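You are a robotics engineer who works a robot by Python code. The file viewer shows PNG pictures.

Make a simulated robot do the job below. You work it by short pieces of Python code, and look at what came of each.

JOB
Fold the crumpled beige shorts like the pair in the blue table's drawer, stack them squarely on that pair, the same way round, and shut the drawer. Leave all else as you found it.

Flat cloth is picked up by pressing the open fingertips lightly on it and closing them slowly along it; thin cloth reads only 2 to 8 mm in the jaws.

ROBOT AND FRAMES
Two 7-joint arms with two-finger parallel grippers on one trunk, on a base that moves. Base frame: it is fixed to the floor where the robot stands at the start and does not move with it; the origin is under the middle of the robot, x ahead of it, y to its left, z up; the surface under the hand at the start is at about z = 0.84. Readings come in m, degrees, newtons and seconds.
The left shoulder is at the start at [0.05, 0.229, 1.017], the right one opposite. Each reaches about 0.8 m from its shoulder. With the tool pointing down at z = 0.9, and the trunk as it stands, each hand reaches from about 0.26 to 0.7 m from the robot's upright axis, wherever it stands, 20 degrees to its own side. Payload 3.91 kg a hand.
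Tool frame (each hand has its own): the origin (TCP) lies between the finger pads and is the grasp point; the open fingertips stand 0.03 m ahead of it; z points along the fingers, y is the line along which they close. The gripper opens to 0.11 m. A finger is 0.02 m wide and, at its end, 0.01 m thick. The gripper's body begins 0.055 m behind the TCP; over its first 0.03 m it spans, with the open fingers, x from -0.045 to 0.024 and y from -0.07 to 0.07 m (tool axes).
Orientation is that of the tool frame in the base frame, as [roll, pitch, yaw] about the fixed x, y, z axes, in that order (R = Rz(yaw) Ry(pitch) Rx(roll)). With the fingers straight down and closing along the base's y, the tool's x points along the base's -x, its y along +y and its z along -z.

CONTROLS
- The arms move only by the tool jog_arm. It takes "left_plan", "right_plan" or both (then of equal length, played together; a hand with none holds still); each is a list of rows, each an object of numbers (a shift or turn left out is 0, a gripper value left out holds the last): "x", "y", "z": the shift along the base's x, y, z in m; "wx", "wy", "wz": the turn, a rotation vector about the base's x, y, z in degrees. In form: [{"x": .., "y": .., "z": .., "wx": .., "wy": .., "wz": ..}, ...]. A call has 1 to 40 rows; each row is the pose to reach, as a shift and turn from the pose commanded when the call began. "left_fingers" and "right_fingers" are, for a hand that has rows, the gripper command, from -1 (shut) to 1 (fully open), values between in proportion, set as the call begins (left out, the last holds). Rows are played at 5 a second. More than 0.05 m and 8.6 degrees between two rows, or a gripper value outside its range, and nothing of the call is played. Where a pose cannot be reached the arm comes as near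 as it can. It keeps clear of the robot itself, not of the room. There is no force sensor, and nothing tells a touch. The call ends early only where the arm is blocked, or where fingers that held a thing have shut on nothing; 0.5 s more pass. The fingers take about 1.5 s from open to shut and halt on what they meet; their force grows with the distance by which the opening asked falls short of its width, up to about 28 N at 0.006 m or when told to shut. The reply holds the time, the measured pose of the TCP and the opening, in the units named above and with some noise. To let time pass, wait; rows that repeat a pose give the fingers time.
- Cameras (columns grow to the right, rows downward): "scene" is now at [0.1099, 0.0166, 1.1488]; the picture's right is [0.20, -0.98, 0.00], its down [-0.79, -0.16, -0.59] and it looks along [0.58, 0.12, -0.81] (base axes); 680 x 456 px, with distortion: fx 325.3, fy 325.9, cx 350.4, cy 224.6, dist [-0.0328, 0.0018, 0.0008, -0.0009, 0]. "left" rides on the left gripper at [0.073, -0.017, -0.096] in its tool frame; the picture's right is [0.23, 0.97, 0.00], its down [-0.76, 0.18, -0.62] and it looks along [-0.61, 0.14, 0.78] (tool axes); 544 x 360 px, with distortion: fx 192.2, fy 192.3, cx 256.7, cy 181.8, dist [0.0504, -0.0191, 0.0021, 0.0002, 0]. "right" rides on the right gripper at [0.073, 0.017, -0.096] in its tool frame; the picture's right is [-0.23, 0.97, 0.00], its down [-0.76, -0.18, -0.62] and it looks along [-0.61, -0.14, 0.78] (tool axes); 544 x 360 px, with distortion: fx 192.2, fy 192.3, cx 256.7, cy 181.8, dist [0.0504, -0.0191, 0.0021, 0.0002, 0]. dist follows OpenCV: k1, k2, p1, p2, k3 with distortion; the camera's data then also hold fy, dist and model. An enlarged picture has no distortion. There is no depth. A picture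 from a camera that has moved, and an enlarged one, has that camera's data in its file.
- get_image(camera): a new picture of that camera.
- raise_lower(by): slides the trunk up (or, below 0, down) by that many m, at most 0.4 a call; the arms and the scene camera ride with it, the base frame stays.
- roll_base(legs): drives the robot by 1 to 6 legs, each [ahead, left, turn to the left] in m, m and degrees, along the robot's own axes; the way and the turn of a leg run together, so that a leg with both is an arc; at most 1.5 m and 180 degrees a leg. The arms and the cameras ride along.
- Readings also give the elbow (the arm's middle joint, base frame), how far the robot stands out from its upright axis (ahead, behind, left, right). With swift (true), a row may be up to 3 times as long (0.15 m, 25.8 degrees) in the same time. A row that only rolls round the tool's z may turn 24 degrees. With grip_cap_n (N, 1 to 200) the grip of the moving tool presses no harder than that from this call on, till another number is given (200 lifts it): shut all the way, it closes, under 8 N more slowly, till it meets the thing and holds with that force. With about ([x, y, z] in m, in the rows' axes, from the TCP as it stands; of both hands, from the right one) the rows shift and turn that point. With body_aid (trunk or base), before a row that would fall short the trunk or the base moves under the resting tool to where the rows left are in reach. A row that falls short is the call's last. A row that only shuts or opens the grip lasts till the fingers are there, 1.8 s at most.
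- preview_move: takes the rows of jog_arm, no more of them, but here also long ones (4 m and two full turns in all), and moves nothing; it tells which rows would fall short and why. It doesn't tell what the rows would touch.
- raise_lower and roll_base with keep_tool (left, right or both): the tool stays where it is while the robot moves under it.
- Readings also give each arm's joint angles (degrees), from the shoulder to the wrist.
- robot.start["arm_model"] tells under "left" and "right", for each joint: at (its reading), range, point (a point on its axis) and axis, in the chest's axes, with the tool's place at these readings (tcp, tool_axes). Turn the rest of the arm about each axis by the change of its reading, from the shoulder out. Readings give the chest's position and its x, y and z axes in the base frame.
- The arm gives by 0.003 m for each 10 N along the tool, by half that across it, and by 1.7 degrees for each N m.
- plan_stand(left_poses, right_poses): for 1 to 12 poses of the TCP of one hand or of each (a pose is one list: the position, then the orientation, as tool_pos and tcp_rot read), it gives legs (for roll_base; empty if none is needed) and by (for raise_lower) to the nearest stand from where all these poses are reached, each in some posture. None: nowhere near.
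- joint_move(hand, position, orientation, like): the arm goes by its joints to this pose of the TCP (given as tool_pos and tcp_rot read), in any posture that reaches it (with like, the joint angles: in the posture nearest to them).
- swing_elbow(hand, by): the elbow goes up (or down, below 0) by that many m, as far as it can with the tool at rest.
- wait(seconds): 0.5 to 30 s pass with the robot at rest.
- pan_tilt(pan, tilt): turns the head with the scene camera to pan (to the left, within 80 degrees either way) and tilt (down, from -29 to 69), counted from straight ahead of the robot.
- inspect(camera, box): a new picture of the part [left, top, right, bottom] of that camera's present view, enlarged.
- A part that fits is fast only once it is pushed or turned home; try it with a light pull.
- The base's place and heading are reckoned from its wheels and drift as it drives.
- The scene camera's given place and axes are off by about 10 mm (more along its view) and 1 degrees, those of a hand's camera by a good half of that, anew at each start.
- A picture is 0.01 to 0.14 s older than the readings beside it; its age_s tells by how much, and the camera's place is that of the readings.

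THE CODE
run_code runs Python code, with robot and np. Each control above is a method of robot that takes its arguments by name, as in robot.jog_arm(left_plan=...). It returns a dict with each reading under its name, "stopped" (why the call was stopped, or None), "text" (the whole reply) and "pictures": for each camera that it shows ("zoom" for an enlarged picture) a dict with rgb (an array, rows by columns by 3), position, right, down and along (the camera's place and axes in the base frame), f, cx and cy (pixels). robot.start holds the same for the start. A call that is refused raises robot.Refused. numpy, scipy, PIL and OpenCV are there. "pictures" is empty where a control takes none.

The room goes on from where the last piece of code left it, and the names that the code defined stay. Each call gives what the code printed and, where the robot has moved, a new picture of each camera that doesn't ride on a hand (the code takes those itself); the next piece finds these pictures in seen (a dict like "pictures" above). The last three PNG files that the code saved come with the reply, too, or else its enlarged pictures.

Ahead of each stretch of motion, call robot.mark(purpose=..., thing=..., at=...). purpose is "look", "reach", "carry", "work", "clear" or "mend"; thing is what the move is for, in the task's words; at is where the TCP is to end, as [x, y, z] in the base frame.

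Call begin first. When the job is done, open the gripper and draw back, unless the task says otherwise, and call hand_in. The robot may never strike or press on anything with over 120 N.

Request:
begin()

```text
The code runs in /workdir/runs/start0.
time_s: 0.0
left_tool_pos: [0.509, 0.2502, 0.9032]
left_tcp_rot: [179.7, -0.1, -179.6]
left_width: 0.11
left_joint angles: [76.7, 40.6, -55.8, 88.2, 77.9, -114.9, 42.3]
left_elbow: [0.2919, 0.4181, 0.9721]
right_tool_pos: [0.4427, -0.1797, 0.884]
right_tcp_rot: [179.9, 0.1, -179.4]
right_width: 0.11
right_joint angles: [75.4, 40.4, -60.8, 105.9, -95.8, 111.6, -119.0]
right_elbow: [0.2921, -0.4162, 0.965]
trunk travel left (down, up): [-0.237, 0.266]
robot x, y, heading: [0.0024, -0.0005, -0.0]
stands out: [0.56, 0.3, 0.49, 0.49]
chest position: [0.0001, -0.0001, 1.0175]
chest axes: [[1.0, 0.0, 0.0], [0.0, 1.0, 0.0], [0.0, 0.0, 1.0]]
head pan, tilt: [11.7, 53.8]
at 0 s; pictures: scene
```

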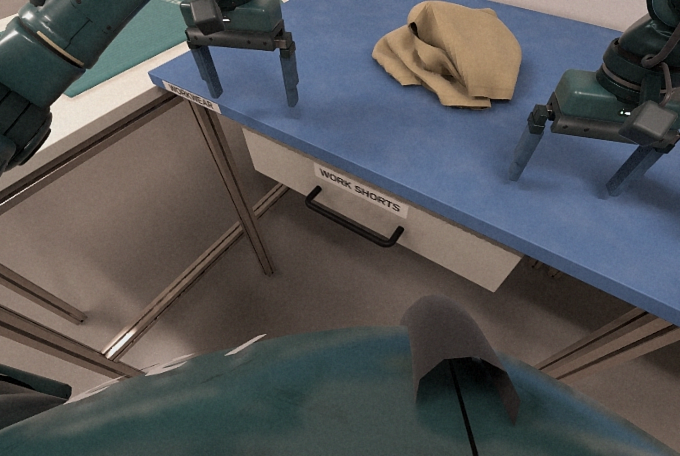

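```python
import numpy as np, cv2, json
from PIL import Image
print(robot.start.keys())
for k,v in robot.start.items():
    if k not in ('pictures','text'): print(k, v)
def save(p,name,s=1):
    im=Image.fromarray(p['rgb'])
    if s!=1: im=im.resize((int(im.width*s),int(im.height*s)),Image.LANCZOS)
    im.save(name)
P={}
for c in ['scene','left','right']:
    r=robot.get_image(camera=c)
    p=r['pictures'][c]; P[c]=p
    print({k:v for k,v in p.items() if k!='rgb'})
    save(p,f'{c}.png',2)
```

```text
dict_keys(['stopped', 'text', 'time_s', 'left_tool_pos', 'left_tcp_rot', 'left_width', 'left_joint angles', 'left_elbow', 'right_tool_pos', 'right_tcp_rot', 'right_width', 'right_joint angles', 'right_elbow', 'trunk travel left (down, up)', 'robot x, y, heading', 'stands out', 'chest position', 'chest axes', 'head pan, tilt', 'pictures', 'arm_model'])
stopped None
time_s 0.0
left_tool_pos [0.509, 0.2502, 0.9032]
left_tcp_rot [179.7, -0.1, -179.6]
left_width 0.11
left_joint angles [76.7, 40.6, -55.8, 88.2, 77.9, -114.9, 42.3]
left_elbow [0.2919, 0.4181, 0.9721]
right_tool_pos [0.4427, -0.1797, 0.884]
right_tcp_rot [179.9, 0.1, -179.4]
right_width 0.11
right_joint angles [75.4, 40.4, -60.8, 105.9, -95.8, 111.6, -119.0]
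right_elbow [0.2921, -0.4162, 0.965]
trunk travel left (down, up) [-0.237, 0.266]
robot x, y, heading [0.0024, -0.0005, -0.0]
stands out [0.56, 0.3, 0.49, 0.49]
chest position [0.0001, -0.0001, 1.0175]
chest axes [[1.0, 0.0, 0.0], [0.0, 1.0, 0.0], [0.0, 0.0, 1.0]]
head pan, tilt [11.7, 53.8]
arm_model {'left': {'at': [76.71, 40.6, -55.84, 88.21, 77.91, -114.88, 42.28], 'range': [[-66.0, 170.0], [-23.0, 147.0], [-147.0, 147.0], [2.0, 144.0], [-164.0, 164.0], [-115.0, 115.0], [-172.0, 172.0]], 'point': [[0.05, 0.1646, 0.0], [0.05, 0.229, 0.0], [0.1187, 0.2895, -0.0162], [0.2921, 0.4182, -0.0457], [0.3714, 0.3733, -0.0094], [0.5093, 0.2493, 0.0757], [0.5092, 0.2496, 0.0207]], 'axis': [[0.0, -1.0, 0.0], [0.23, 0.0, 0.9732], [-0.7389, -0.6508, 0.1746], [0.1654, -0.4264, -0.8893], [-0.676, 0.6076, -0.417], [-0.6675, -0.7446, -0.0027], [0.0013, -0.0048, 1.0]], 'slides': [False, False, False, False, False, False, False], 'tcp': [0.509, 0.2502, -0.1143], 'tool_axes': [[-1.0, -0.0071, 0.0012], [-0.0071, 1.0, 0.0048], [-0.0013, 0.0048, -1.0]]}, 'right': {'at': [75.42, 40.37, -60.75, 105.94, -95.81, 111.6, -118.96], 'range': [[-66.0, 170.0], [-23.0, 147.0], [-147.0, 147.0], [2.0, 144.0], [-164.0, 164.0], [-115.0, 115.0], [-172.0, 172.0]], 'point': [[0.05, -0.1646, 0.0], [0.05, -0.229, 0.0], [0.1186, -0.2892, -0.0178], [0.292, -0.4165, -0.0528], [0.3522, -0.3468, -0.0191], [0.4423, -0.1802, 0.0565], [0.4424, -0.18, 0.0015]], 'axis': [[0.0, -1.0, 0.0], [-0.2517, 0.0, -0.9678], [0.7374, -0.6477, -0.1918], [-0.0867, -0.3723, 0.9241], [0.4416, 0.8171, 0.3706], [-0.8796, 0.4756, -0.0005], [0.0018, 0.0021, -1.0]], 'slides': [False, False, False, False, False, False, False], 'tcp': [0.4427, -0.1798, -0.1335], 'tool_axes': [[-1.0, -0.0098, -0.0018], [-0.0098, 0.9999, 0.0021], [0.0018, 0.0021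, -1.0]]}}
{'position': array([0.1099, 0.0166, 1.1488]), 'right': array([ 0.2027, -0.9792,  0.    ]), 'down': array([-0.7898, -0.1635, -0.5911]), 'along': array([ 0.5789,  0.1198, -0.8066]), 'f': 325.3, 'cx': 350.4, 'cy': 224.6, 'fy': 325.9, 'dist': array([-0.0328,  0.0018,  0.0008, -0.0009,  0.    ]), 'model': 'radial', 'age_s': 0.045}
{'position': array([0.4369, 0.2343, 0.9988]), 'right': array([-0.2333,  0.9724,  0.0068]), 'down': array([0.761 , 0.1783, 0.6237]), 'along': array([ 0.6053,  0.1507, -0.7816]), 'f': 192.2, 'cx': 256.7, 'cy': 181.8, 'fy': 192.3, 'dist': array([ 0.0504, -0.0191,  0.0021,  0.0002,  0.    ]), 'model': 'radial', 'age_s': 0.031}
{'position': array([ 0.3699, -0.1653,  0.9806]), 'right': array([0.2183, 0.9758, 0.0045]), 'down': array([ 0.7618, -0.1733,  0.6242]), 'along': array([ 0.6099, -0.1329, -0.7813]), 'f': 192.2, 'cx': 256.7, 'cy': 181.8, 'fy': 192.3, 'dist': array([ 0.0504, -0.0191,  0.0021,  0.0002,  0.    ]), 'model': 'radial', 'age_s': 0.021}
at 0 s; pictures: scene.png, left.png, right.png
```

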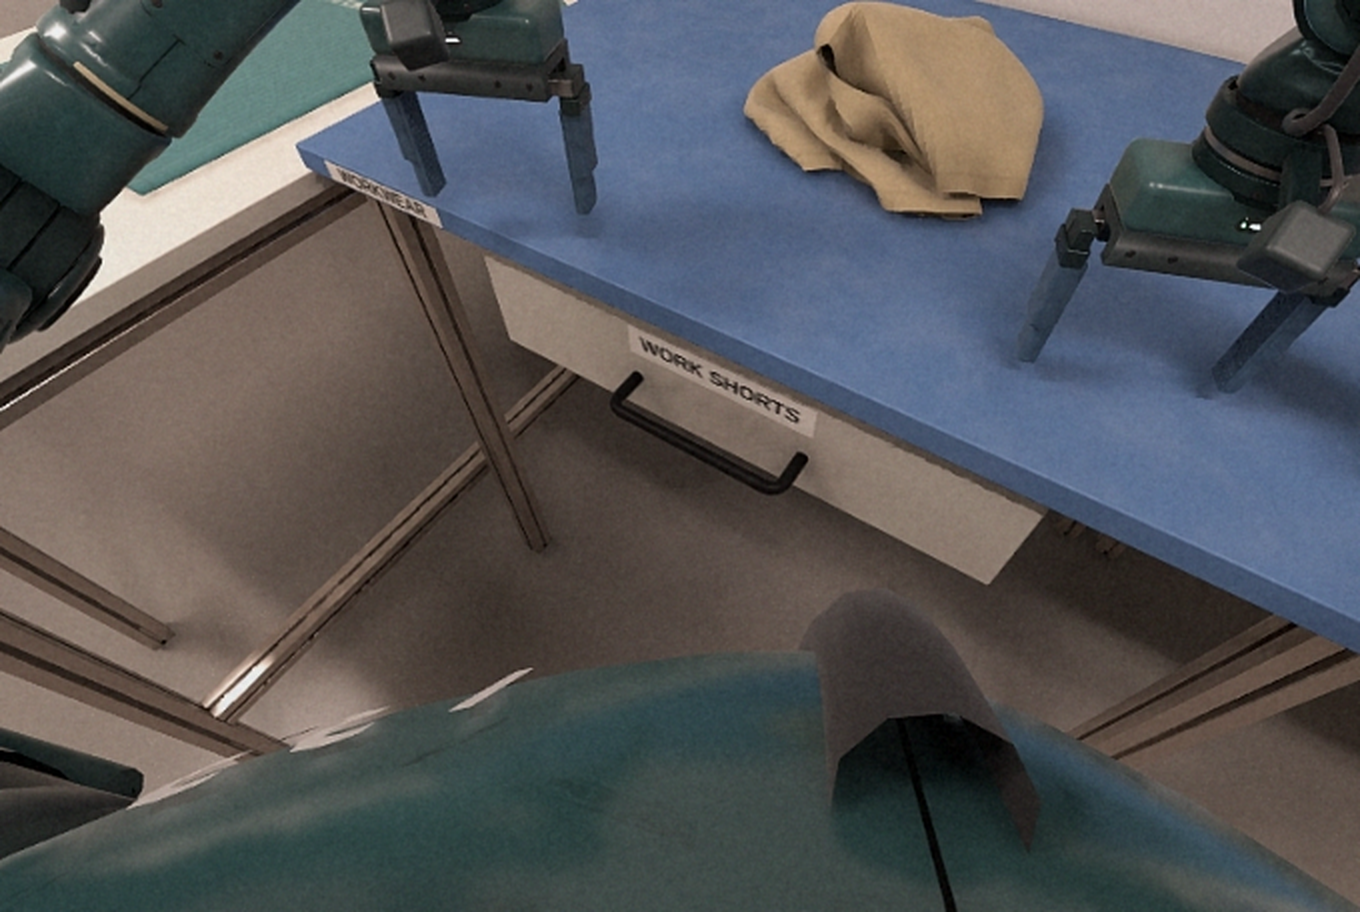

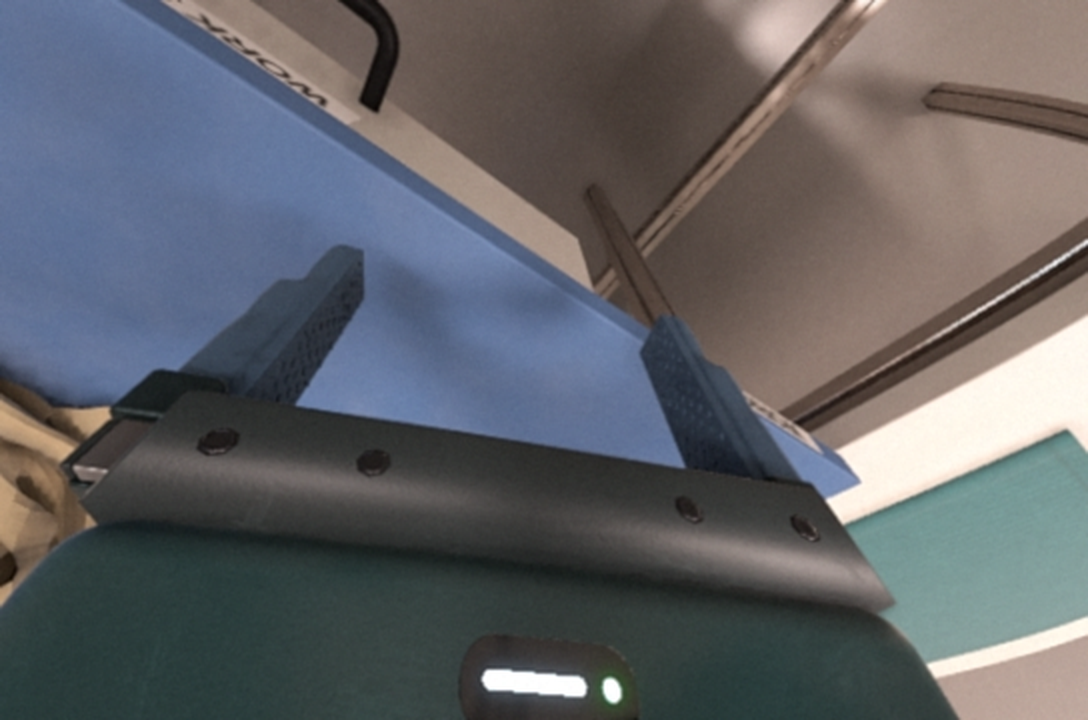

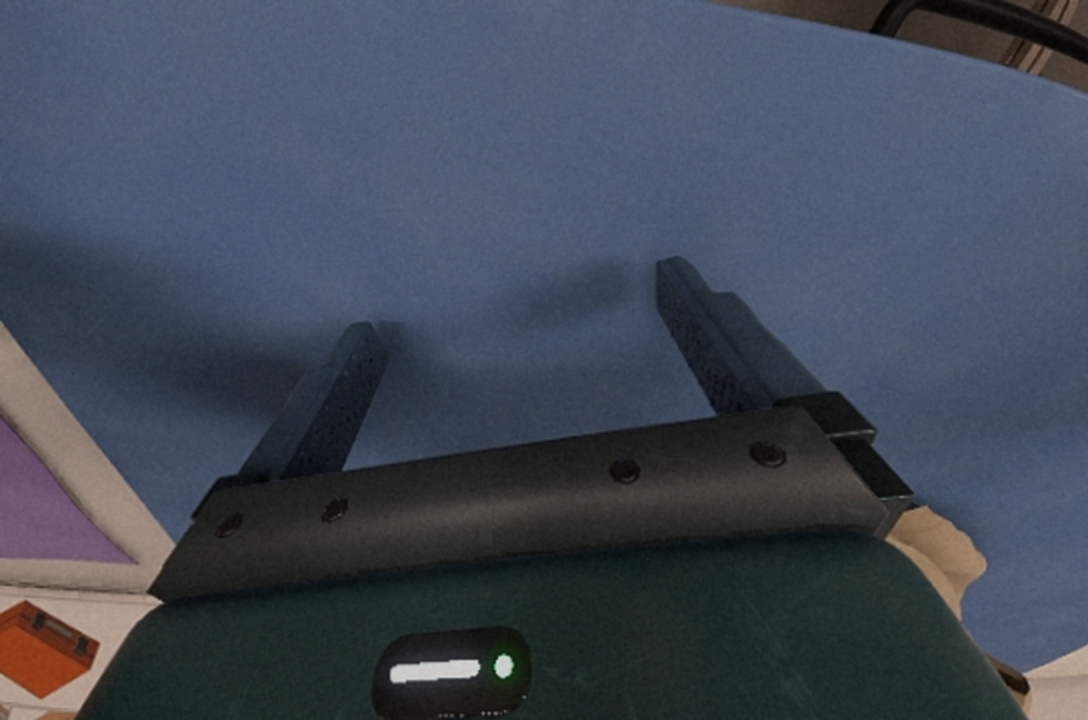

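```python
from scipy.spatial.transform import Rotation as Rot
np.set_printoptions(precision=4,suppress=True)
def Kof(p): return np.array([[p['f'],0,p['cx']],[0,p.get('fy',p['f']),p['cy']],[0,0,1.]])
def Dof(p): return np.array(p.get('dist',np.zeros(5)),float)
def Rof(p): return np.array([p['right'],p['down'],p['along']],float)
def ray(p,uv):
    uv=np.array(uv,float).reshape(-1,1,2)
    n=cv2.undistortPointsIter(uv,Kof(p),Dof(p),None,None,(3,50,1e-9)).reshape(-1,2)
    d=np.c_[n,np.ones(len(n))]@Rof(p)
    return d/np.linalg.norm(d,axis=1)[:,None]
def onz(p,uv,z):
    d=ray(p,uv); o=np.array(p['position']); t=(z-o[2])/d[:,2]
    r=o+d*t[:,None]
    return r[0] if len(r)==1 else r
def proj(p,X):
    X=np.array(X,float).reshape(-1,3); c=(X-p['position'])@Rof(p).T
    uv,_=cv2.projectPoints(c,np.zeros(3),np.zeros(3),Kof(p),Dof(p))
    uv=uv.reshape(-1,2); return uv[0] if len(uv)==1 else uv
def tri(obs):
    A=np.zeros((3,3));b=np.zeros(3)
    for p,uv in obs:
        d=ray(p,uv)[0];M=np.eye(3)-np.outer(d,d);A+=M;b+=M@p['position']
    X=np.linalg.solve(A,b)
    return X,[np.round(proj(p,X)-uv,1) for p,uv in obs]
S=P['scene']
print('edge',onz(S,[[149,72],[300,138],[500,228],[679,311]],0.84))
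print('far',onz(S,[[500,1],[620,31]],0.84))
print('shorts',onz(S,[[373,55],[445,106],[510,99],[521,50],[430,3]],0.85))
print('corner',tri([(S,(149,72)),(P['left'],(430,241))]))
print('handle L root',tri([(S,(319,188)),(P['left'],(185,53))]))
print('drawer BL',tri([(S,(255,169)),(P['left'],(289,119))]))
print('leg foot',tri([(S,(269,275)),(P['left'],(296,93))]))
for h in ['left','right']:
    t=np.array(robot.start[h+'_tool_pos']); print(h,proj(S,[t+[0,.06,-.03],t+[0,-.06,-.03]]))
```

```text
edge [[ 0.5982  0.4973  0.84  ]
 [ 0.4706  0.1667  0.84  ]
 [ 0.3625 -0.111   0.84  ]
 [ 0.2932 -0.2875  0.84  ]]
far [[ 1.0831 -0.1633  0.84  ]
 [ 0.9786 -0.4193  0.84  ]]
shorts [[ 0.7178  0.0991  0.85  ]
 [ 0.5804 -0.0379  0.85  ]
 [ 0.6236 -0.1413  0.85  ]
 [ 0.8027 -0.1786  0.85  ]
 [ 0.9966  0.0079  0.85  ]]
corner (array([0.5888, 0.4891, 0.8507]), [array([-1.8, -2.6]), array([-3.3, -3.6])])
handle L root (array([0.4843, 0.1549, 0.7172]), [array([-1.9,  1.2]), array([-2.9,  1.8])])
drawer BL (array([0.5436, 0.3123, 0.6786]), [array([-2.8,  0.5]), array([-3.4,  1. ])])
leg foot (array([ 0.6505,  0.4862, -0.0593]), [array([-3.2,  0.5]), array([-2.6,  0.6])])
left [[214.2477  92.5386]
 [289.5972 101.2135]]
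right [[506.6449 172.9874]
 [603.6073 187.5504]]
at 0 s; pictures: none, as the robot has not moved
```

```python
robot.mark(purpose="look",thing="blue table and shorts",at=[0.443,-0.18,0.884])
r=robot.pan_tilt(pan=-12,tilt=30)
print(r['text'])
S1=robot.get_image(camera='scene')['pictures']['scene']; save(S1,'scene.png',2)
```

```text
time_s: 1.3
left_tool_pos: [0.509, 0.2502, 0.9032]
left_tcp_rot: [179.7, -0.1, -179.6]
left_width: 0.11
left_joint angles: [76.7, 40.6, -55.8, 88.2, 77.9, -114.9, 42.3]
left_elbow: [0.2919, 0.4181, 0.9721]
right_tool_pos: [0.4427, -0.1796, 0.884]
right_tcp_rot: [179.9, 0.1, -179.4]
right_width: 0.11
right_joint angles: [75.4, 40.4, -60.8, 105.9, -95.8, 111.6, -119.0]
right_elbow: [0.2921, -0.4162, 0.965]
trunk travel left (down, up): [-0.237, 0.266]
robot x, y, heading: [0.0024, -0.0005, -0.0]
stands out: [0.56, 0.3, 0.49, 0.49]
chest position: [0.0001, -0.0001, 1.0175]
chest axes: [[1.0, 0.0, 0.0], [0.0, 1.0, 0.0], [0.0, 0.0, 1.0]]
head pan, tilt: [-12.0, 29.9]
at 1 s; pictures: scene, scene.png
```

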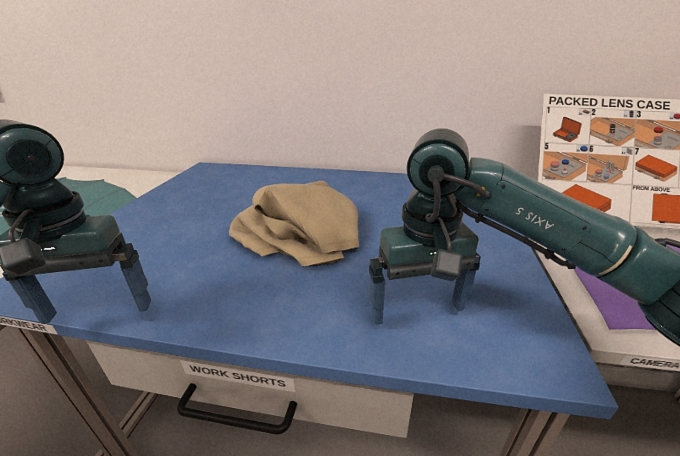

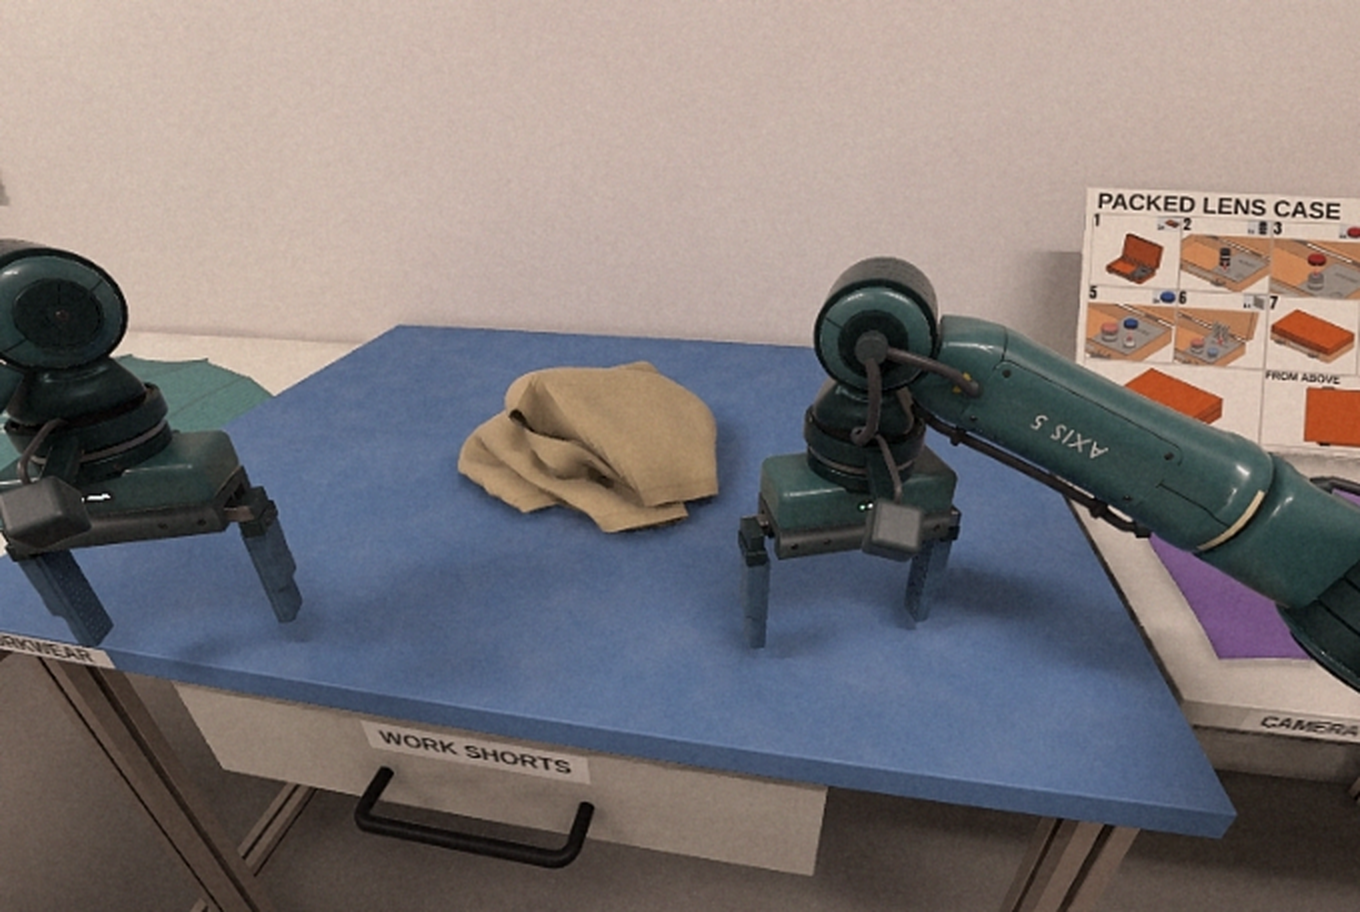

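```python
print({k:v for k,v in S1.items() if k!='rgb'})
C=onz(S1,[[200,162.5],[618,407],[400,174],[533,247],[56,323],[400,378]],0.84);print(C)
th=np.radians(-21.2); n=np.array([np.cos(th),np.sin(th)]);t=np.array([-np.sin(th),np.cos(th)])
print(np.c_[C[:,:2]@n,C[:,:2]@t])
for nm,a,b in [('hL',(319,188),(193.5,386.5)),('hR',(401,229.5),(293.5,404))]:
    print(nm,tri([(S,a),(S1,b)]))
z=robot.inspect(camera='scene',box=[210,160,380,275])['pictures']['zoom']; save(z,'z.png')
print({k:v for k,v in z.items() if k!='rgb'},z['rgb'].shape)
```

```text
{'position': array([ 0.1306, -0.0215,  1.1881]), 'right': array([-0.2073, -0.9783,  0.    ]), 'down': array([-0.4879,  0.1034, -0.8668]), 'along': array([ 0.848 , -0.1797, -0.4987]), 'f': 325.3, 'cx': 350.4, 'cy': 224.6, 'fy': 325.9, 'dist': array([-0.0328,  0.0018,  0.0008, -0.0009,  0.    ]), 'model': 'radial', 'age_s': 0.028}
[[ 1.219   0.2469  0.84  ]
 [ 0.2661 -0.3535  0.84  ]
 [ 0.9843 -0.3519  0.84  ]
 [ 0.5645 -0.4753  0.84  ]
 [ 0.5343  0.3243  0.84  ]
 [ 0.3544 -0.1291  0.84  ]]
[[ 1.0473  0.671 ]
 [ 0.376  -0.2333]
 [ 1.045   0.0279]
 [ 0.6981 -0.239 ]
 [ 0.3808  0.4955]
 [ 0.3771  0.0078]]
hL (array([0.4624, 0.1435, 0.7467]), [array([-0.2, -0.2]), array([0.3, 0.2])])
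hR (array([0.4042, 0.0002, 0.7493]), [array([-0.4, -0.7]), array([0.6, 0.6])])
{'position': array([ 0.1306, -0.0215,  1.1881]), 'right': array([-0.2073, -0.9783,  0.    ]), 'down': array([-0.4879,  0.1034, -0.8668]), 'along': array([ 0.848 , -0.1797, -0.4987]), 'f': 1282.1, 'cx': 559.9, 'cy': 256.0, 'age_s': 0.028} (455, 680, 3)
at 1 s; pictures: z.png
```

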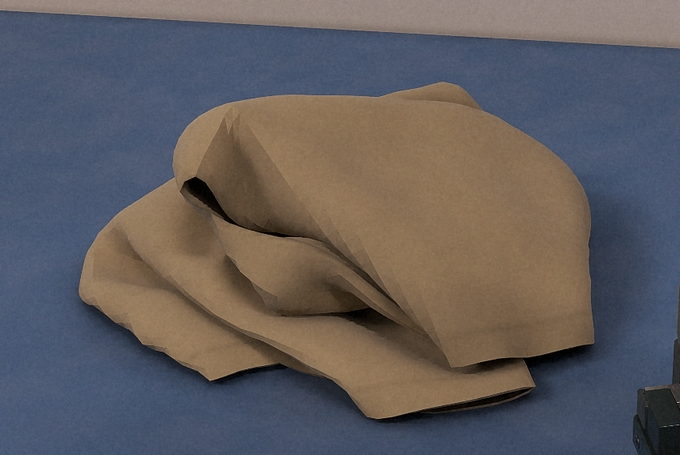

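```python
def UV(X):
    X=np.atleast_2d(X); return np.squeeze(np.c_[X[:,:2]@n,X[:,:2]@t,X[:,2]])
def XY(u,v,z): return np.r_[u*n+v*t,z]
print('feet',UV(onz(S,[[269,275],[83,321]],0.0)))
print('crossbar',UV(onz(S,[[110,358],[280,190]],0.15)))
for zz in (0.75,0.8): print('white edge',UV(onz(S,[[150,88],[0,176]],zz)))
print('white leg',UV(onz(S,[[0,320],[140,378]],0.15)),UV(onz(S,[[0,320],[140,378]],0.0)))
def onplane(p,uv,nrm,d):
    D=ray(p,uv);o=p['position'];tt=(d-o@nrm)/(D@nrm);return np.squeeze(o+D*tt[:,None])
N3=np.r_[n,0]
print('drawer face',UV(onplane(S1,[[87,342],[111,385],[407,437],[413,394]],N3,0.382)))
print('bar',UV(onz(S1,[[186,411],[235,421],[280,430]],0.748)),UV(onz(S,[[312,205],[350,226],[385,243]],0.748)))
print('edge low',UV(onplane(S1,[[400,378],[400,391]],N3,0.377)))
```

```text
feet [[ 0.4231  0.6483  0.    ]
 [-0.0956  1.0983  0.    ]]
crossbar [[-0.0895  0.7867  0.15  ]
 [ 0.7018  0.7933  0.15  ]]
white edge [[0.417  0.7997 0.75  ]
 [0.0937 0.7963 0.75  ]]
white edge [[0.3768 0.7064 0.8   ]
 [0.0941 0.7034 0.8   ]]
white leg [[-0.2243  1.1976  0.15  ]
 [-0.0739  0.6639  0.15  ]] [[-0.2725  1.3692  0.    ]
 [-0.0995  0.7553  0.    ]]
drawer face [[ 0.382   0.4598  0.8066]
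 [ 0.382   0.4637  0.7033]
 [ 0.382  -0.0128  0.704 ]
 [ 0.382  -0.0109  0.8052]]
bar [[0.3432 0.2904 0.748 ]
 [0.3423 0.2176 0.748 ]
 [0.3413 0.1544 0.748 ]] [[0.3424 0.2873 0.748 ]
 [0.3406 0.2138 0.748 ]
 [0.3426 0.154  0.748 ]]
edge low [[0.377  0.0078 0.8401]
 [0.377  0.0058 0.8151]]
at 1 s; pictures: none, as the robot has not moved
```

```python
last={}
def upd(r,show=True):
    last.update({k:v for k,v in r.items() if k!='pictures'})
    if show:
        print('t',r.get('time_s'),'stopped',r.get('stopped'))
        for h in ('left','right'):
            if h+'_tool_pos' in r: print(' ',h,r[h+'_tool_pos'],r[h+'_tcp_rot'],'w',r[h+'_width'],'q',r.get(h+'_joint angles'),'el',r.get(h+'_elbow'))
        print('  base',r.get('robot x, y, heading'),'chest',r.get('chest position'),'out',r.get('stands out'))
    return r
upd(r,False)
def leg_to(x,y,hd):
    bx,by,bh=last['robot x, y, heading']; a=np.radians(bh)
    d=np.array([[np.cos(a),np.sin(a)],[-np.sin(a),np.cos(a)]])@np.array([x-bx,y-by])
    w=np.radians(hd-bh)
    if abs(w)>1e-4:
        M=np.array([[np.sin(w),-(1-np.cos(w))],[1-np.cos(w),np.sin(w)]])/w
        d=np.linalg.solve(M,d)
    return [float(d[0]),float(d[1]),float(hd-bh)]
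robot.mark(purpose="reach",thing="drawer of the blue table",at=XY(0.342,0.26,0.748).tolist())
upd(robot.raise_lower(by=0.18))
g=XY(-0.223,0.224,0)
L=leg_to(g[0],g[1],-21.2);print(L)
upd(robot.roll_base(legs=[L]))
upd(robot.pan_tilt(pan=0,tilt=42),False)
def snap(c='scene',s=2,name=None):
    p=robot.get_image(camera=c)['pictures'][c]
    if s: save(p,name or c+'.png',s)
    return p
S2=snap()
```

```text
t 4.0 stopped None
  left [0.5089, 0.2502, 1.0823] [179.7, -0.1, -179.6] w 0.11 q [76.6, 40.7, -56.0, 88.3, 77.9, -114.7, 42.3] el [0.2919, 0.4179, 1.152]
  right [0.4429, -0.1799, 1.0634] [179.9, 0.1, -179.4] w 0.11 q [75.3, 40.4, -60.8, 106.0, -95.9, 111.5, -119.0] el [0.2921, -0.417, 1.1449]
  base [0.0024, -0.0005, -0.0] chest [-0.0, -0.0001, 1.1981] out [0.56, 0.3, 0.49, 0.49]
[-0.18147394313960924, 0.26274491109565795, -21.2]
t 7.0 stopped None
  left [0.4307, 0.346, 1.083] [179.7, -0.1, 159.7] w 0.11 q [76.7, 40.6, -56.0, 88.2, 77.9, -114.7, 42.3] el [0.2872, 0.5801, 1.152]
  right [0.2163, -0.0327, 1.0639] [179.9, 0.1, 159.8] w 0.11 q [75.4, 40.4, -60.8, 105.9, -95.9, 111.5, -119.0] el [-0.009, -0.2, 1.145]
  base [-0.1324, 0.2936, -20.5] chest [-0.1341, 0.2924, 1.1981] out [0.56, 0.3, 0.49, 0.49]
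at 8 s; pictures: scene, scene.png
```

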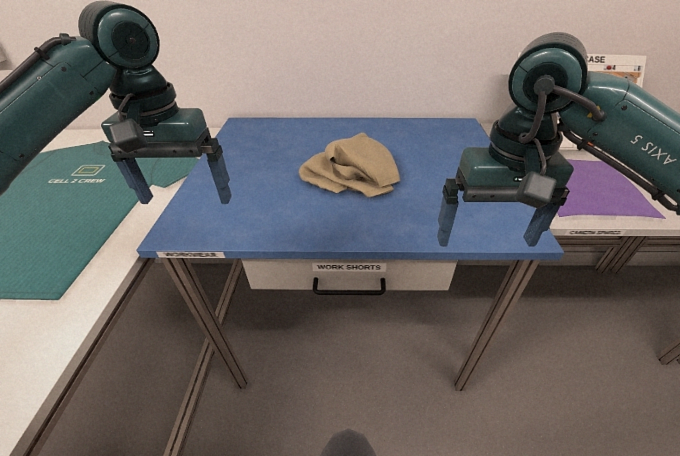

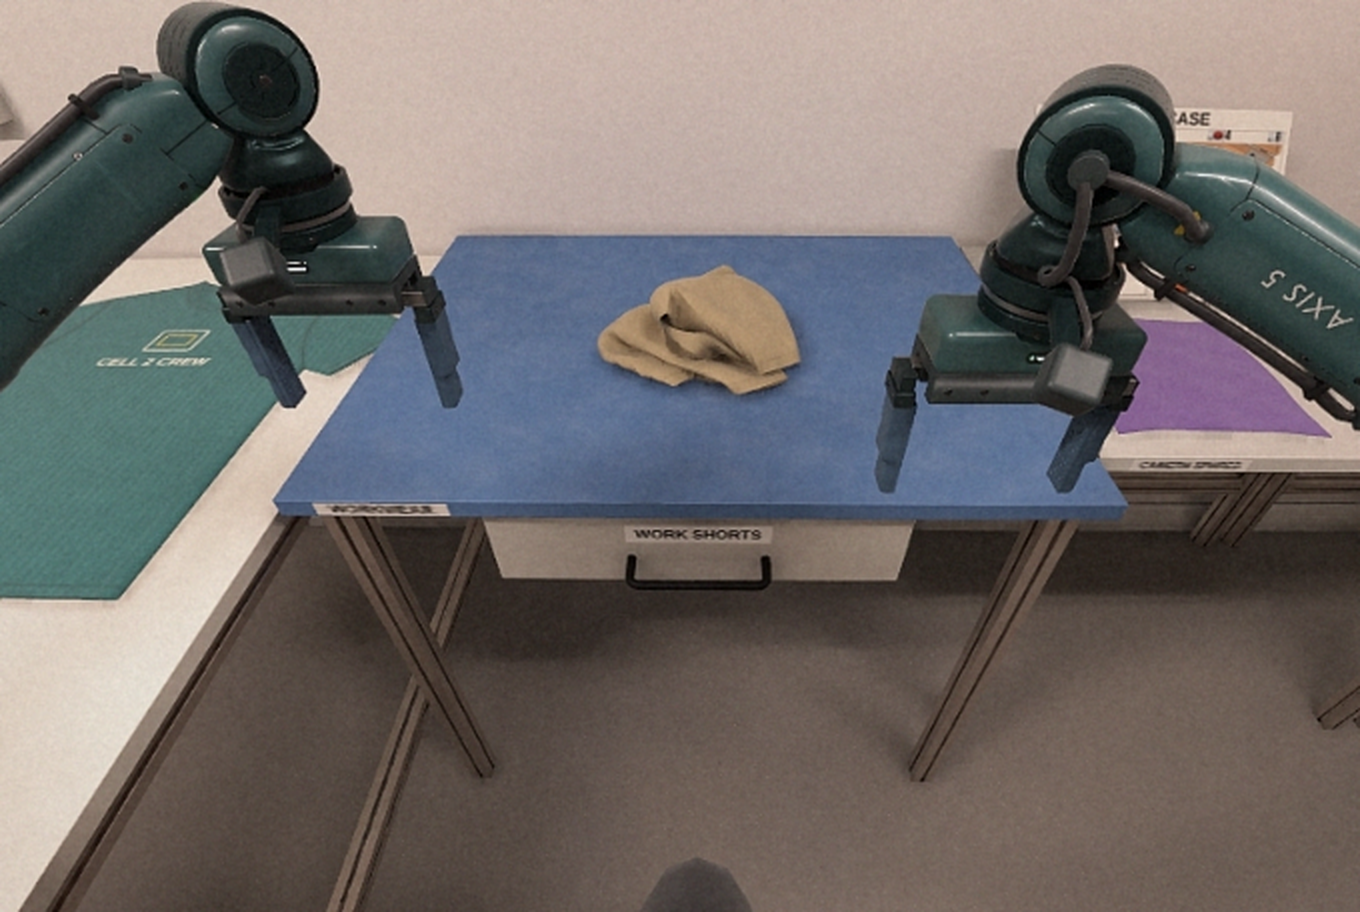

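```python
print({k:v for k,v in S2.items() if k!='rgb'})
print(UV(onz(S2,[[137.5,250.5],[563.5,253],[475.5,118.5],[228.5,118]],0.84)))
for a,b in [((200,162.5),(228.5,118)),((618,407),(563.5,253)),((193.5,386.5),(316,278.5)),((293.5,404),(382.5,279))]:
    X,e=tri([(S1,a),(S2,b)]);print(UV(X),e)
print('bar',UV(onz(S2,[[320,292.5],[349,293],[378,293]],0.748)))
print('feet',UV(onz(S2,[[242,389],[458,391]],0.0)))
def pose(h,r=None):
    r=r or last
    return np.array(r[h+'_tool_pos']),Rot.from_euler('xyz',r[h+'_tcp_rot'],degrees=True)
for h in ('left','right'):
    p,R=pose(h); print(h,proj(S2,p+R.apply([[0,.06,.03],[0,-.06,.03]])))
def zoom(box,c='scene',name='z.png',s=1):
    z=robot.inspect(camera=c,box=[int(b) for b in box])['pictures']['zoom']; save(z,name,s); return z
Z1=zoom([290,240,410,320],name='z1.png'); Z2=zoom([285,120,415,207],name='z2.png')
L2=snap('left',name='z3.png')
```

```text
{'position': array([-0.0183,  0.2488,  1.3476]), 'right': array([-0.3538, -0.9353,  0.    ]), 'down': array([-0.6262,  0.2369, -0.7428]), 'along': array([ 0.6948, -0.2628, -0.6695]), 'f': 325.3, 'cx': 350.4, 'cy': 224.6, 'fy': 325.9, 'dist': array([-0.0328,  0.0018,  0.0008, -0.0009,  0.    ]), 'model': 'radial', 'age_s': 0.024}
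[[ 0.3689  0.6907  0.84  ]
 [ 0.3691 -0.2305  0.84  ]
 [ 1.0466 -0.2288  0.84  ]
 [ 1.0417  0.6865  0.84  ]]
[1.0986 0.7083 0.8177] [array([-0.2,  0.7]), array([ 0.1, -0.7])]
[ 0.3955 -0.2548  0.8121] [array([0.7, 0.3]), array([-0.4, -0.1])]
[0.3893 0.313  0.7266] [array([0.1, 1. ]), array([-0.2, -0.6])]
[0.3885 0.1527 0.7271] [array([0.2, 1. ]), array([-0.3, -0.5])]
bar [[0.3311 0.297  0.748 ]
 [0.3303 0.2321 0.748 ]
 [0.3308 0.1673 0.748 ]]
feet [[ 0.4059  0.6623  0.    ]
 [ 0.4046 -0.1992  0.    ]]
left [[143.837  198.6656]
 [223.051  198.3683]]
right [[437.4938 239.0724]
 [522.9955 238.5745]]
at 8 s; pictures: z1.png, z2.png, z3.png
```

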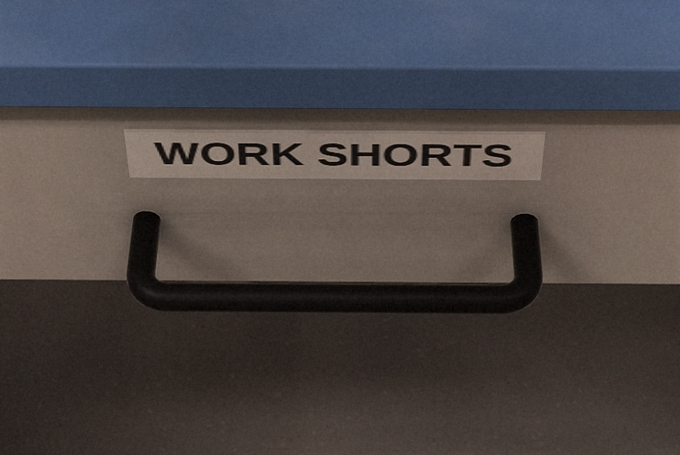

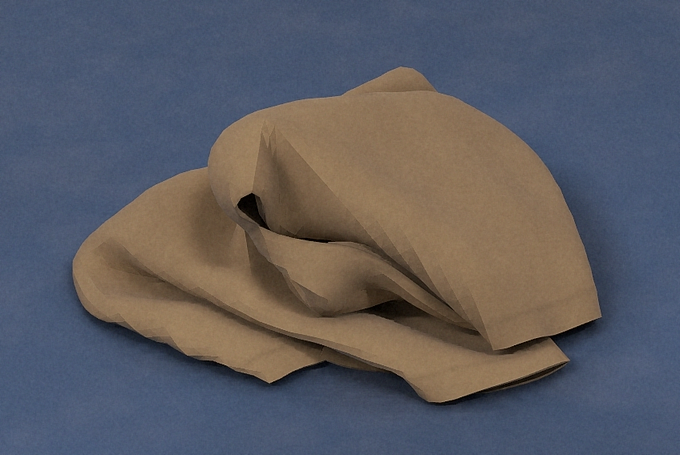

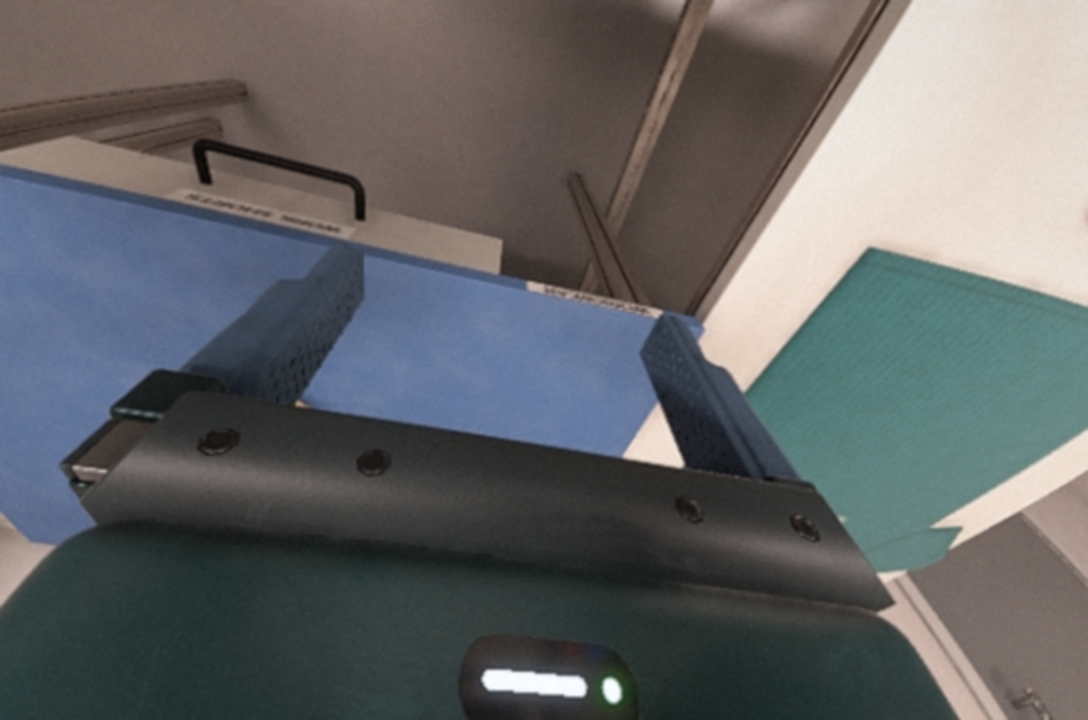

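```python
from PIL import ImageDraw
def crop(p,c,r=20,s=8,marks=()):
    x0,y0=int(c[0]-r),int(c[1]-r)
    im=Image.fromarray(p['rgb']).crop((x0,y0,x0+2*r,y0+2*r)).resize((2*r*s,2*r*s),Image.BICUBIC)
    im=im.point(lambda v:int(255*(v/255)**0.7))
    d=ImageDraw.Draw(im)
    for gx in range((x0//10+1)*10,x0+2*r,10):
        X=(gx-x0+.5)*s; d.line([X,0,X,8],fill='yellow'); d.text((X+2,8),str(gx),fill='yellow')
    for gy in range((y0//10+1)*10,y0+2*r,10):
        Y=(gy-y0+.5)*s; d.line([0,Y,8,Y],fill='yellow'); d.text((10,Y-4),str(gy),fill='yellow')
    for m in marks:
        X,Y=(m[0]-x0+.5)*s,(m[1]-y0+.5)*s; d.ellipse([X-2,Y-2,X+2,Y+2],fill='red')
    return im
def sheet(ims,cols,name):
    w,h=ims[0].size; rows=(len(ims)+cols-1)//cols
    o=Image.new('RGB',(w*cols,h*rows))
    for i,im in enumerate(ims): o.paste(im,((i%cols)*w,(i//cols)*h))
    o.save(name)
st2=dict(last)
def tipbox(h,r,sg):
    p,R=pose(h,r); w=r[h+'_width']/2
    return p+R.apply([[x,sg*y,.03] for x in(-.01,.01) for y in (w,w+.01)])
ims=[]
for p,r_ in ((S,robot.start),(S1,robot.start),(S2,st2)):
    for h in ('left','right'):
        for sg in (1,-1):
            m=proj(p,tipbox(h,r_,sg)); ims.append(crop(p,m.mean(0),marks=m)); print(h,sg,m.mean(0))
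sheet(ims,4,'z1.png')
R2=snap('right',name='z2.png')
```

```text
left 1 [213.917   92.5566]
left -1 [289.5818 101.3007]
right 1 [506.6845 173.3146]
right -1 [603.4021 187.2919]
left 1 [ 45.3854 317.8203]
left -1 [142.0132 305.3501]
right 1 [373.1591 317.0676]
right -1 [452.4438 303.5291]
left 1 [143.7938 198.7274]
left -1 [223.0235 198.4311]
right 1 [437.5162 239.1569]
right -1 [523.0377 238.6568]
at 8 s; pictures: z1.png, z2.png
```

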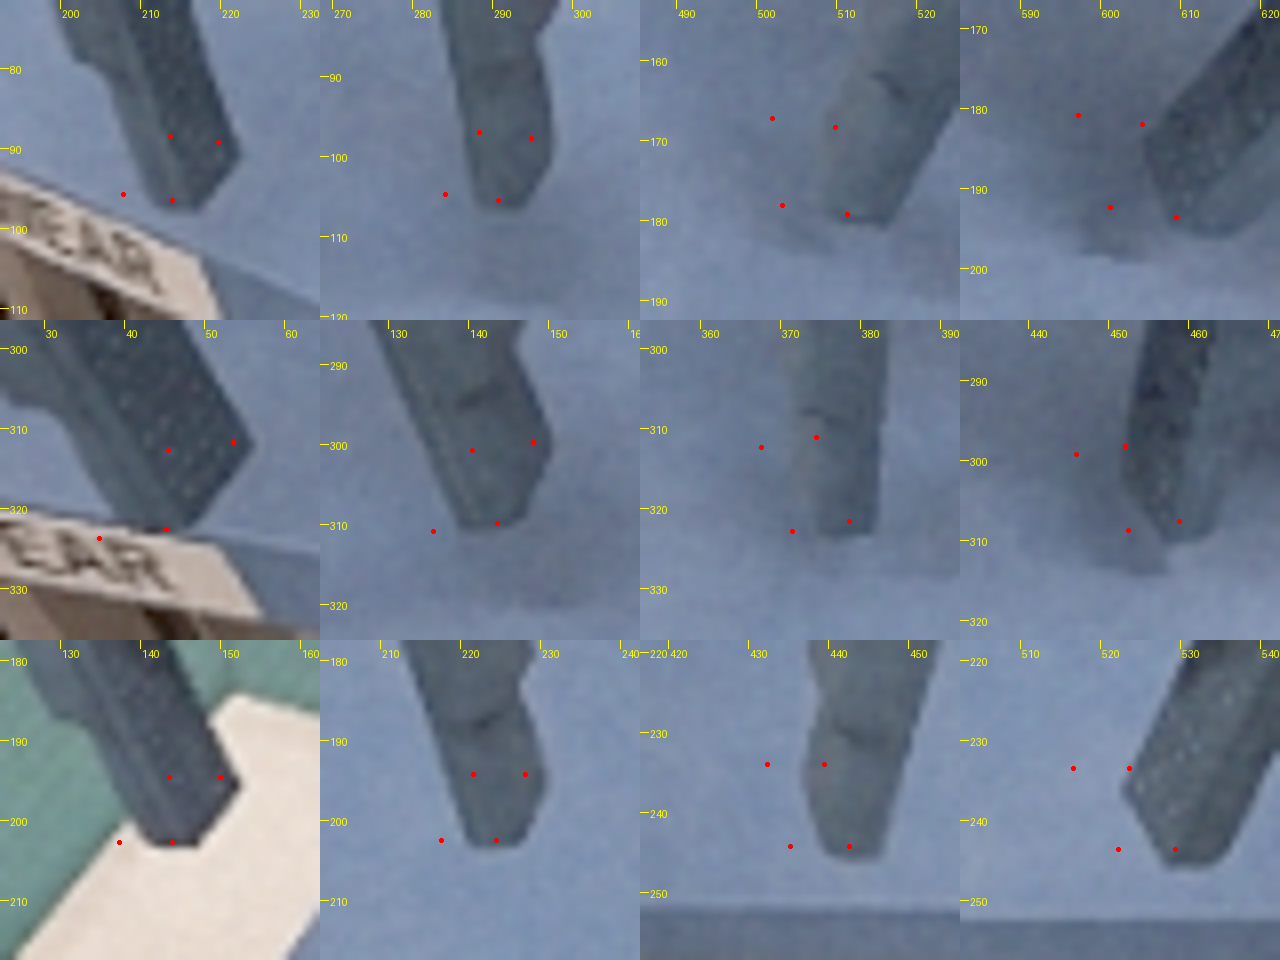

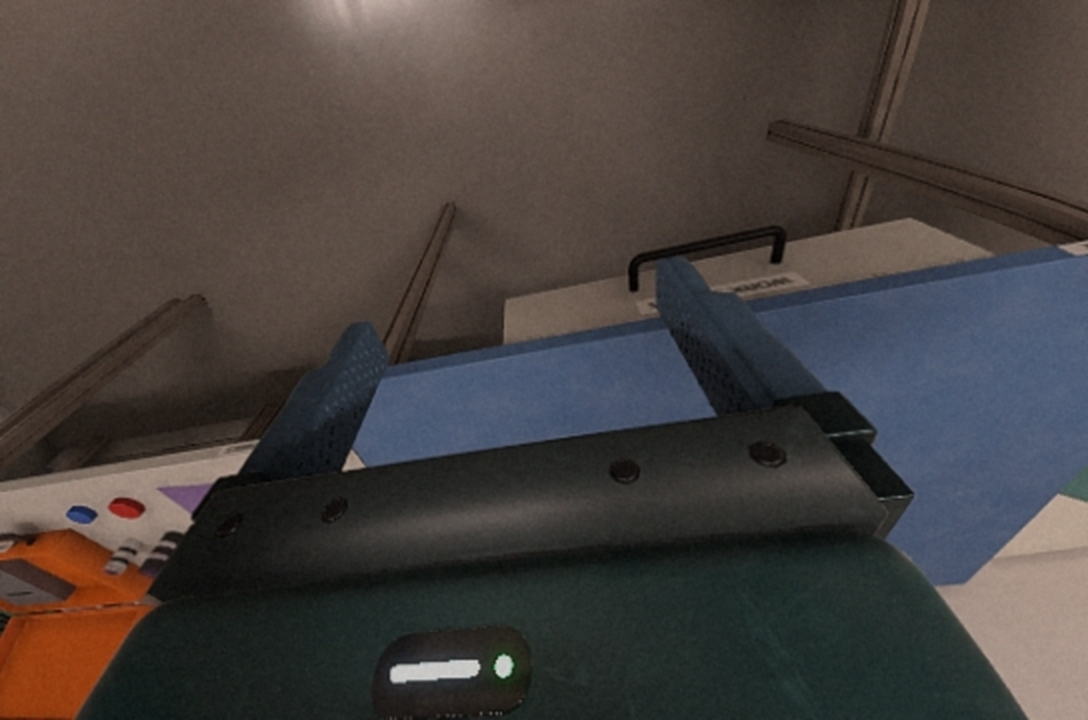

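```python
from scipy.optimize import least_squares
def corr(p,c):
    q=dict(p); R=Rof(p); Rn=Rot.from_rotvec(c[:3]).as_matrix()@R
    q['right'],q['down'],q['along']=Rn; q['position']=p['position']+c[3:]@R
    return q
def odo(p,o):
    q=dict(p); Rz=Rot.from_rotvec([0,0,o[2]]).as_matrix(); c=np.array([-0.1324,0.2936,0])
    for k in('right','down','along'): q[k]=Rz@p[k]
    q['position']=Rz@(p['position']-c)+c+[o[0],o[1],0]; return q
views={'S':(S,0,1),'S1':(S1,0,1),'S2':(S2,0,0),'Z1':(Z1,0,0),'l0':(P['left'],1,1),'L2':(L2,1,0),'R2':(R2,2,0)}
obs={'hL':{'S':(319,188),'S1':(193.3,386.3),'Z1':(147,220),'l0':(185,53),'L2':(180,108),'R2':(388,130)},
'hR':{'S':(401,229.5),'S1':(293.3,404),'Z1':(525,222),'L2':(103,90),'R2':(317,144)},
'dBL':{'S':(255,169),'S1':(111,385),'S2':(251,288.5),'l0':(289,119),'L2':(250.5,119.5),'R2':(454.5,109)},
'dBR':{'S':(494.5,292),'S1':(407,437),'S2':(448.5,290),'L2':(35,68),'R2':(252,149)},
'tFL':{'S':(149,72),'S2':(137.5,250.5),'l0':(430,241),'L2':(352,164)},
'tFR':{'S1':(618,407),'S2':(563.5,253)},
'tBL':{'S1':(200,162.5),'S2':(228.5,118),'R2':(482,291)},
'fL':{'S':(269,274),'S2':(242,387),'l0':(296,94),'L2':(287,88),'R2':(387,64)},
'fR':{'S2':(459,388),'L2':(121,44),'R2':(225,103)}}
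offs=[(3.2,1.5),(3.2,1.5),(5.5,1.8),(7.5,2.8),(3.5,.3),(2.8,.5),(3.5,1.5),(5,2.2),(3,.7),(3,1),(4.3,1.7),(6,2.3)]
tips=[];i=0
for p,r_ in ((S,robot.start),(S1,robot.start),(S2,st2)):
    for h in ('left','right'):
        for sg in (1,-1):
            X=tipbox(h,r_,sg).mean(0); tips.append((p,X,proj(p,X)+offs[i],h));i+=1
names=list(obs)
X0=np.array([tri([(views[v][0],uv) for v,uv in obs[k].items()])[0] for k in names])
def resid(x):
    c=x[:18].reshape(3,6);o=x[18:21];ho=x[21:27].reshape(2,3);X=x[27:].reshape(-1,3);r=[]
    V={k:(odo(corr(p,c[ci]),o) if od else corr(p,c[ci])) for k,(p,ci,od) in views.items()}
    for k,Xi in zip(names,X):
        for v,uv in obs[k].items(): r+=list((proj(V[v],Xi)-uv)/(3 if v=='Z1' else (1.5 if k[0]=='f' else 0.8)))
    for p,Xi,uv,h in tips: r+=list((proj(corr(p,c[0]),Xi+ho[int(h=='right')])-uv)/0.6)
    r+=list(c[0]/[.012,.012,.012,.006,.006,.01])+list(c[1]/[.008,.008,.008,.004,.004,.006])+list(c[2]/[.008,.008,.008,.004,.004,.006])
    r+=list(o/[.01,.01,.015])+list(ho.ravel()/.002)
    D=dict(zip(names,X))
    r+=[D['fL'][2]/.005,D['fR'][2]/.005,(D['hL'][2]-D['hR'][2])/.001,(D['dBL'][2]-D['dBR'][2])/.001,(D['tFL'][2]-D['tFR'][2])/.001,(D['tFL'][2]-D['tBL'][2])/.001]
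    return np.array(r)
sol=least_squares(resid,np.r_[np.zeros(27),X0.ravel()],x_scale=0.01)
x=sol.x;print('cost',sol.cost,len(sol.fun));CAL=dict(zip(['scene','left','right'],x[:18].reshape(3,6)));print(CAL,x[18:27])
for k,Xi in zip(names,x[27:].reshape(-1,3)): print(k,UV(Xi))
print(np.round(sol.fun,1))
```

```text
cost 17.66736683895082 135
{'scene': array([-0.0046,  0.0096,  0.0041,  0.0003, -0.0002,  0.0015]), 'left': array([-0.0008,  0.0189,  0.0087, -0.0013, -0.    , -0.0056]), 'right': array([-0.0045,  0.0057,  0.0046, -0.0009,  0.0005, -0.0044])} [-0.0032  0.0016  0.0047 -0.0001  0.0003  0.     -0.001  -0.0012  0.0012]
hL [0.3853 0.3186 0.7327]
hR [0.3859 0.1587 0.7329]
dBL [0.3846 0.483  0.6906]
dBR [ 0.3903 -0.0068  0.6902]
tFL [0.3736 0.7034 0.8365]
tFR [ 0.3823 -0.2291  0.8364]
tBL [1.0615 0.7073 0.8364]
fL [ 0.4206  0.6718 -0.0007]
fR [ 0.4305 -0.194  -0.0009]
[ 0.3 -0.3 -0.  -0.6 -0.2  0.6  0.2 -0.9  0.4  1.3 -0.   0.2 -0.2 -0.9
  0.4  0.1  0.   1.1 -0.1  0.4 -0.2 -0.1  0.5  0.4  0.8 -0.7  0.2  0.8
  0.1  0.1  0.7 -0.1  0.5 -0.9 -0.1 -0.1 -0.3  0.5 -0.3 -0.2 -0.8  0.3
  0.2  0.7 -0.6  0.  -0.4  0.1 -0.3 -0.4 -0.4  0.5 -0.3  0.4  0.4 -0.9
 -0.9 -0.4  0.2  0.1 -0.6  0.3 -0.2 -0.6  0.6 -0.4  0.9  0.1 -0.  -0.2
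 -0.6 -0.5 -0.5 -0.4 -0.3 -0.6 -0.1  0.2  0.6 -0.2  0.  -0.2  0.2  0.2
 -0.2 -0.7 -0.4 -0.4 -0.4  0.3  0.4  0.7 -0.8  0.2  0.7  0.3 -0.1  0.3
  0.6 -0.  -0.4 -0.4 -0.4  0.8  0.3  0.1 -0.   0.1 -0.1  2.4  1.1 -0.3
 -0.  -0.9 -0.6  0.7  0.6 -0.2  0.1 -0.7 -0.3  0.2  0.3 -0.   0.1  0.
 -0.5 -0.6  0.6 -0.1 -0.2 -0.1  0.4  0.1  0.1]
at 8 s; pictures: none, as the robot has not moved
```

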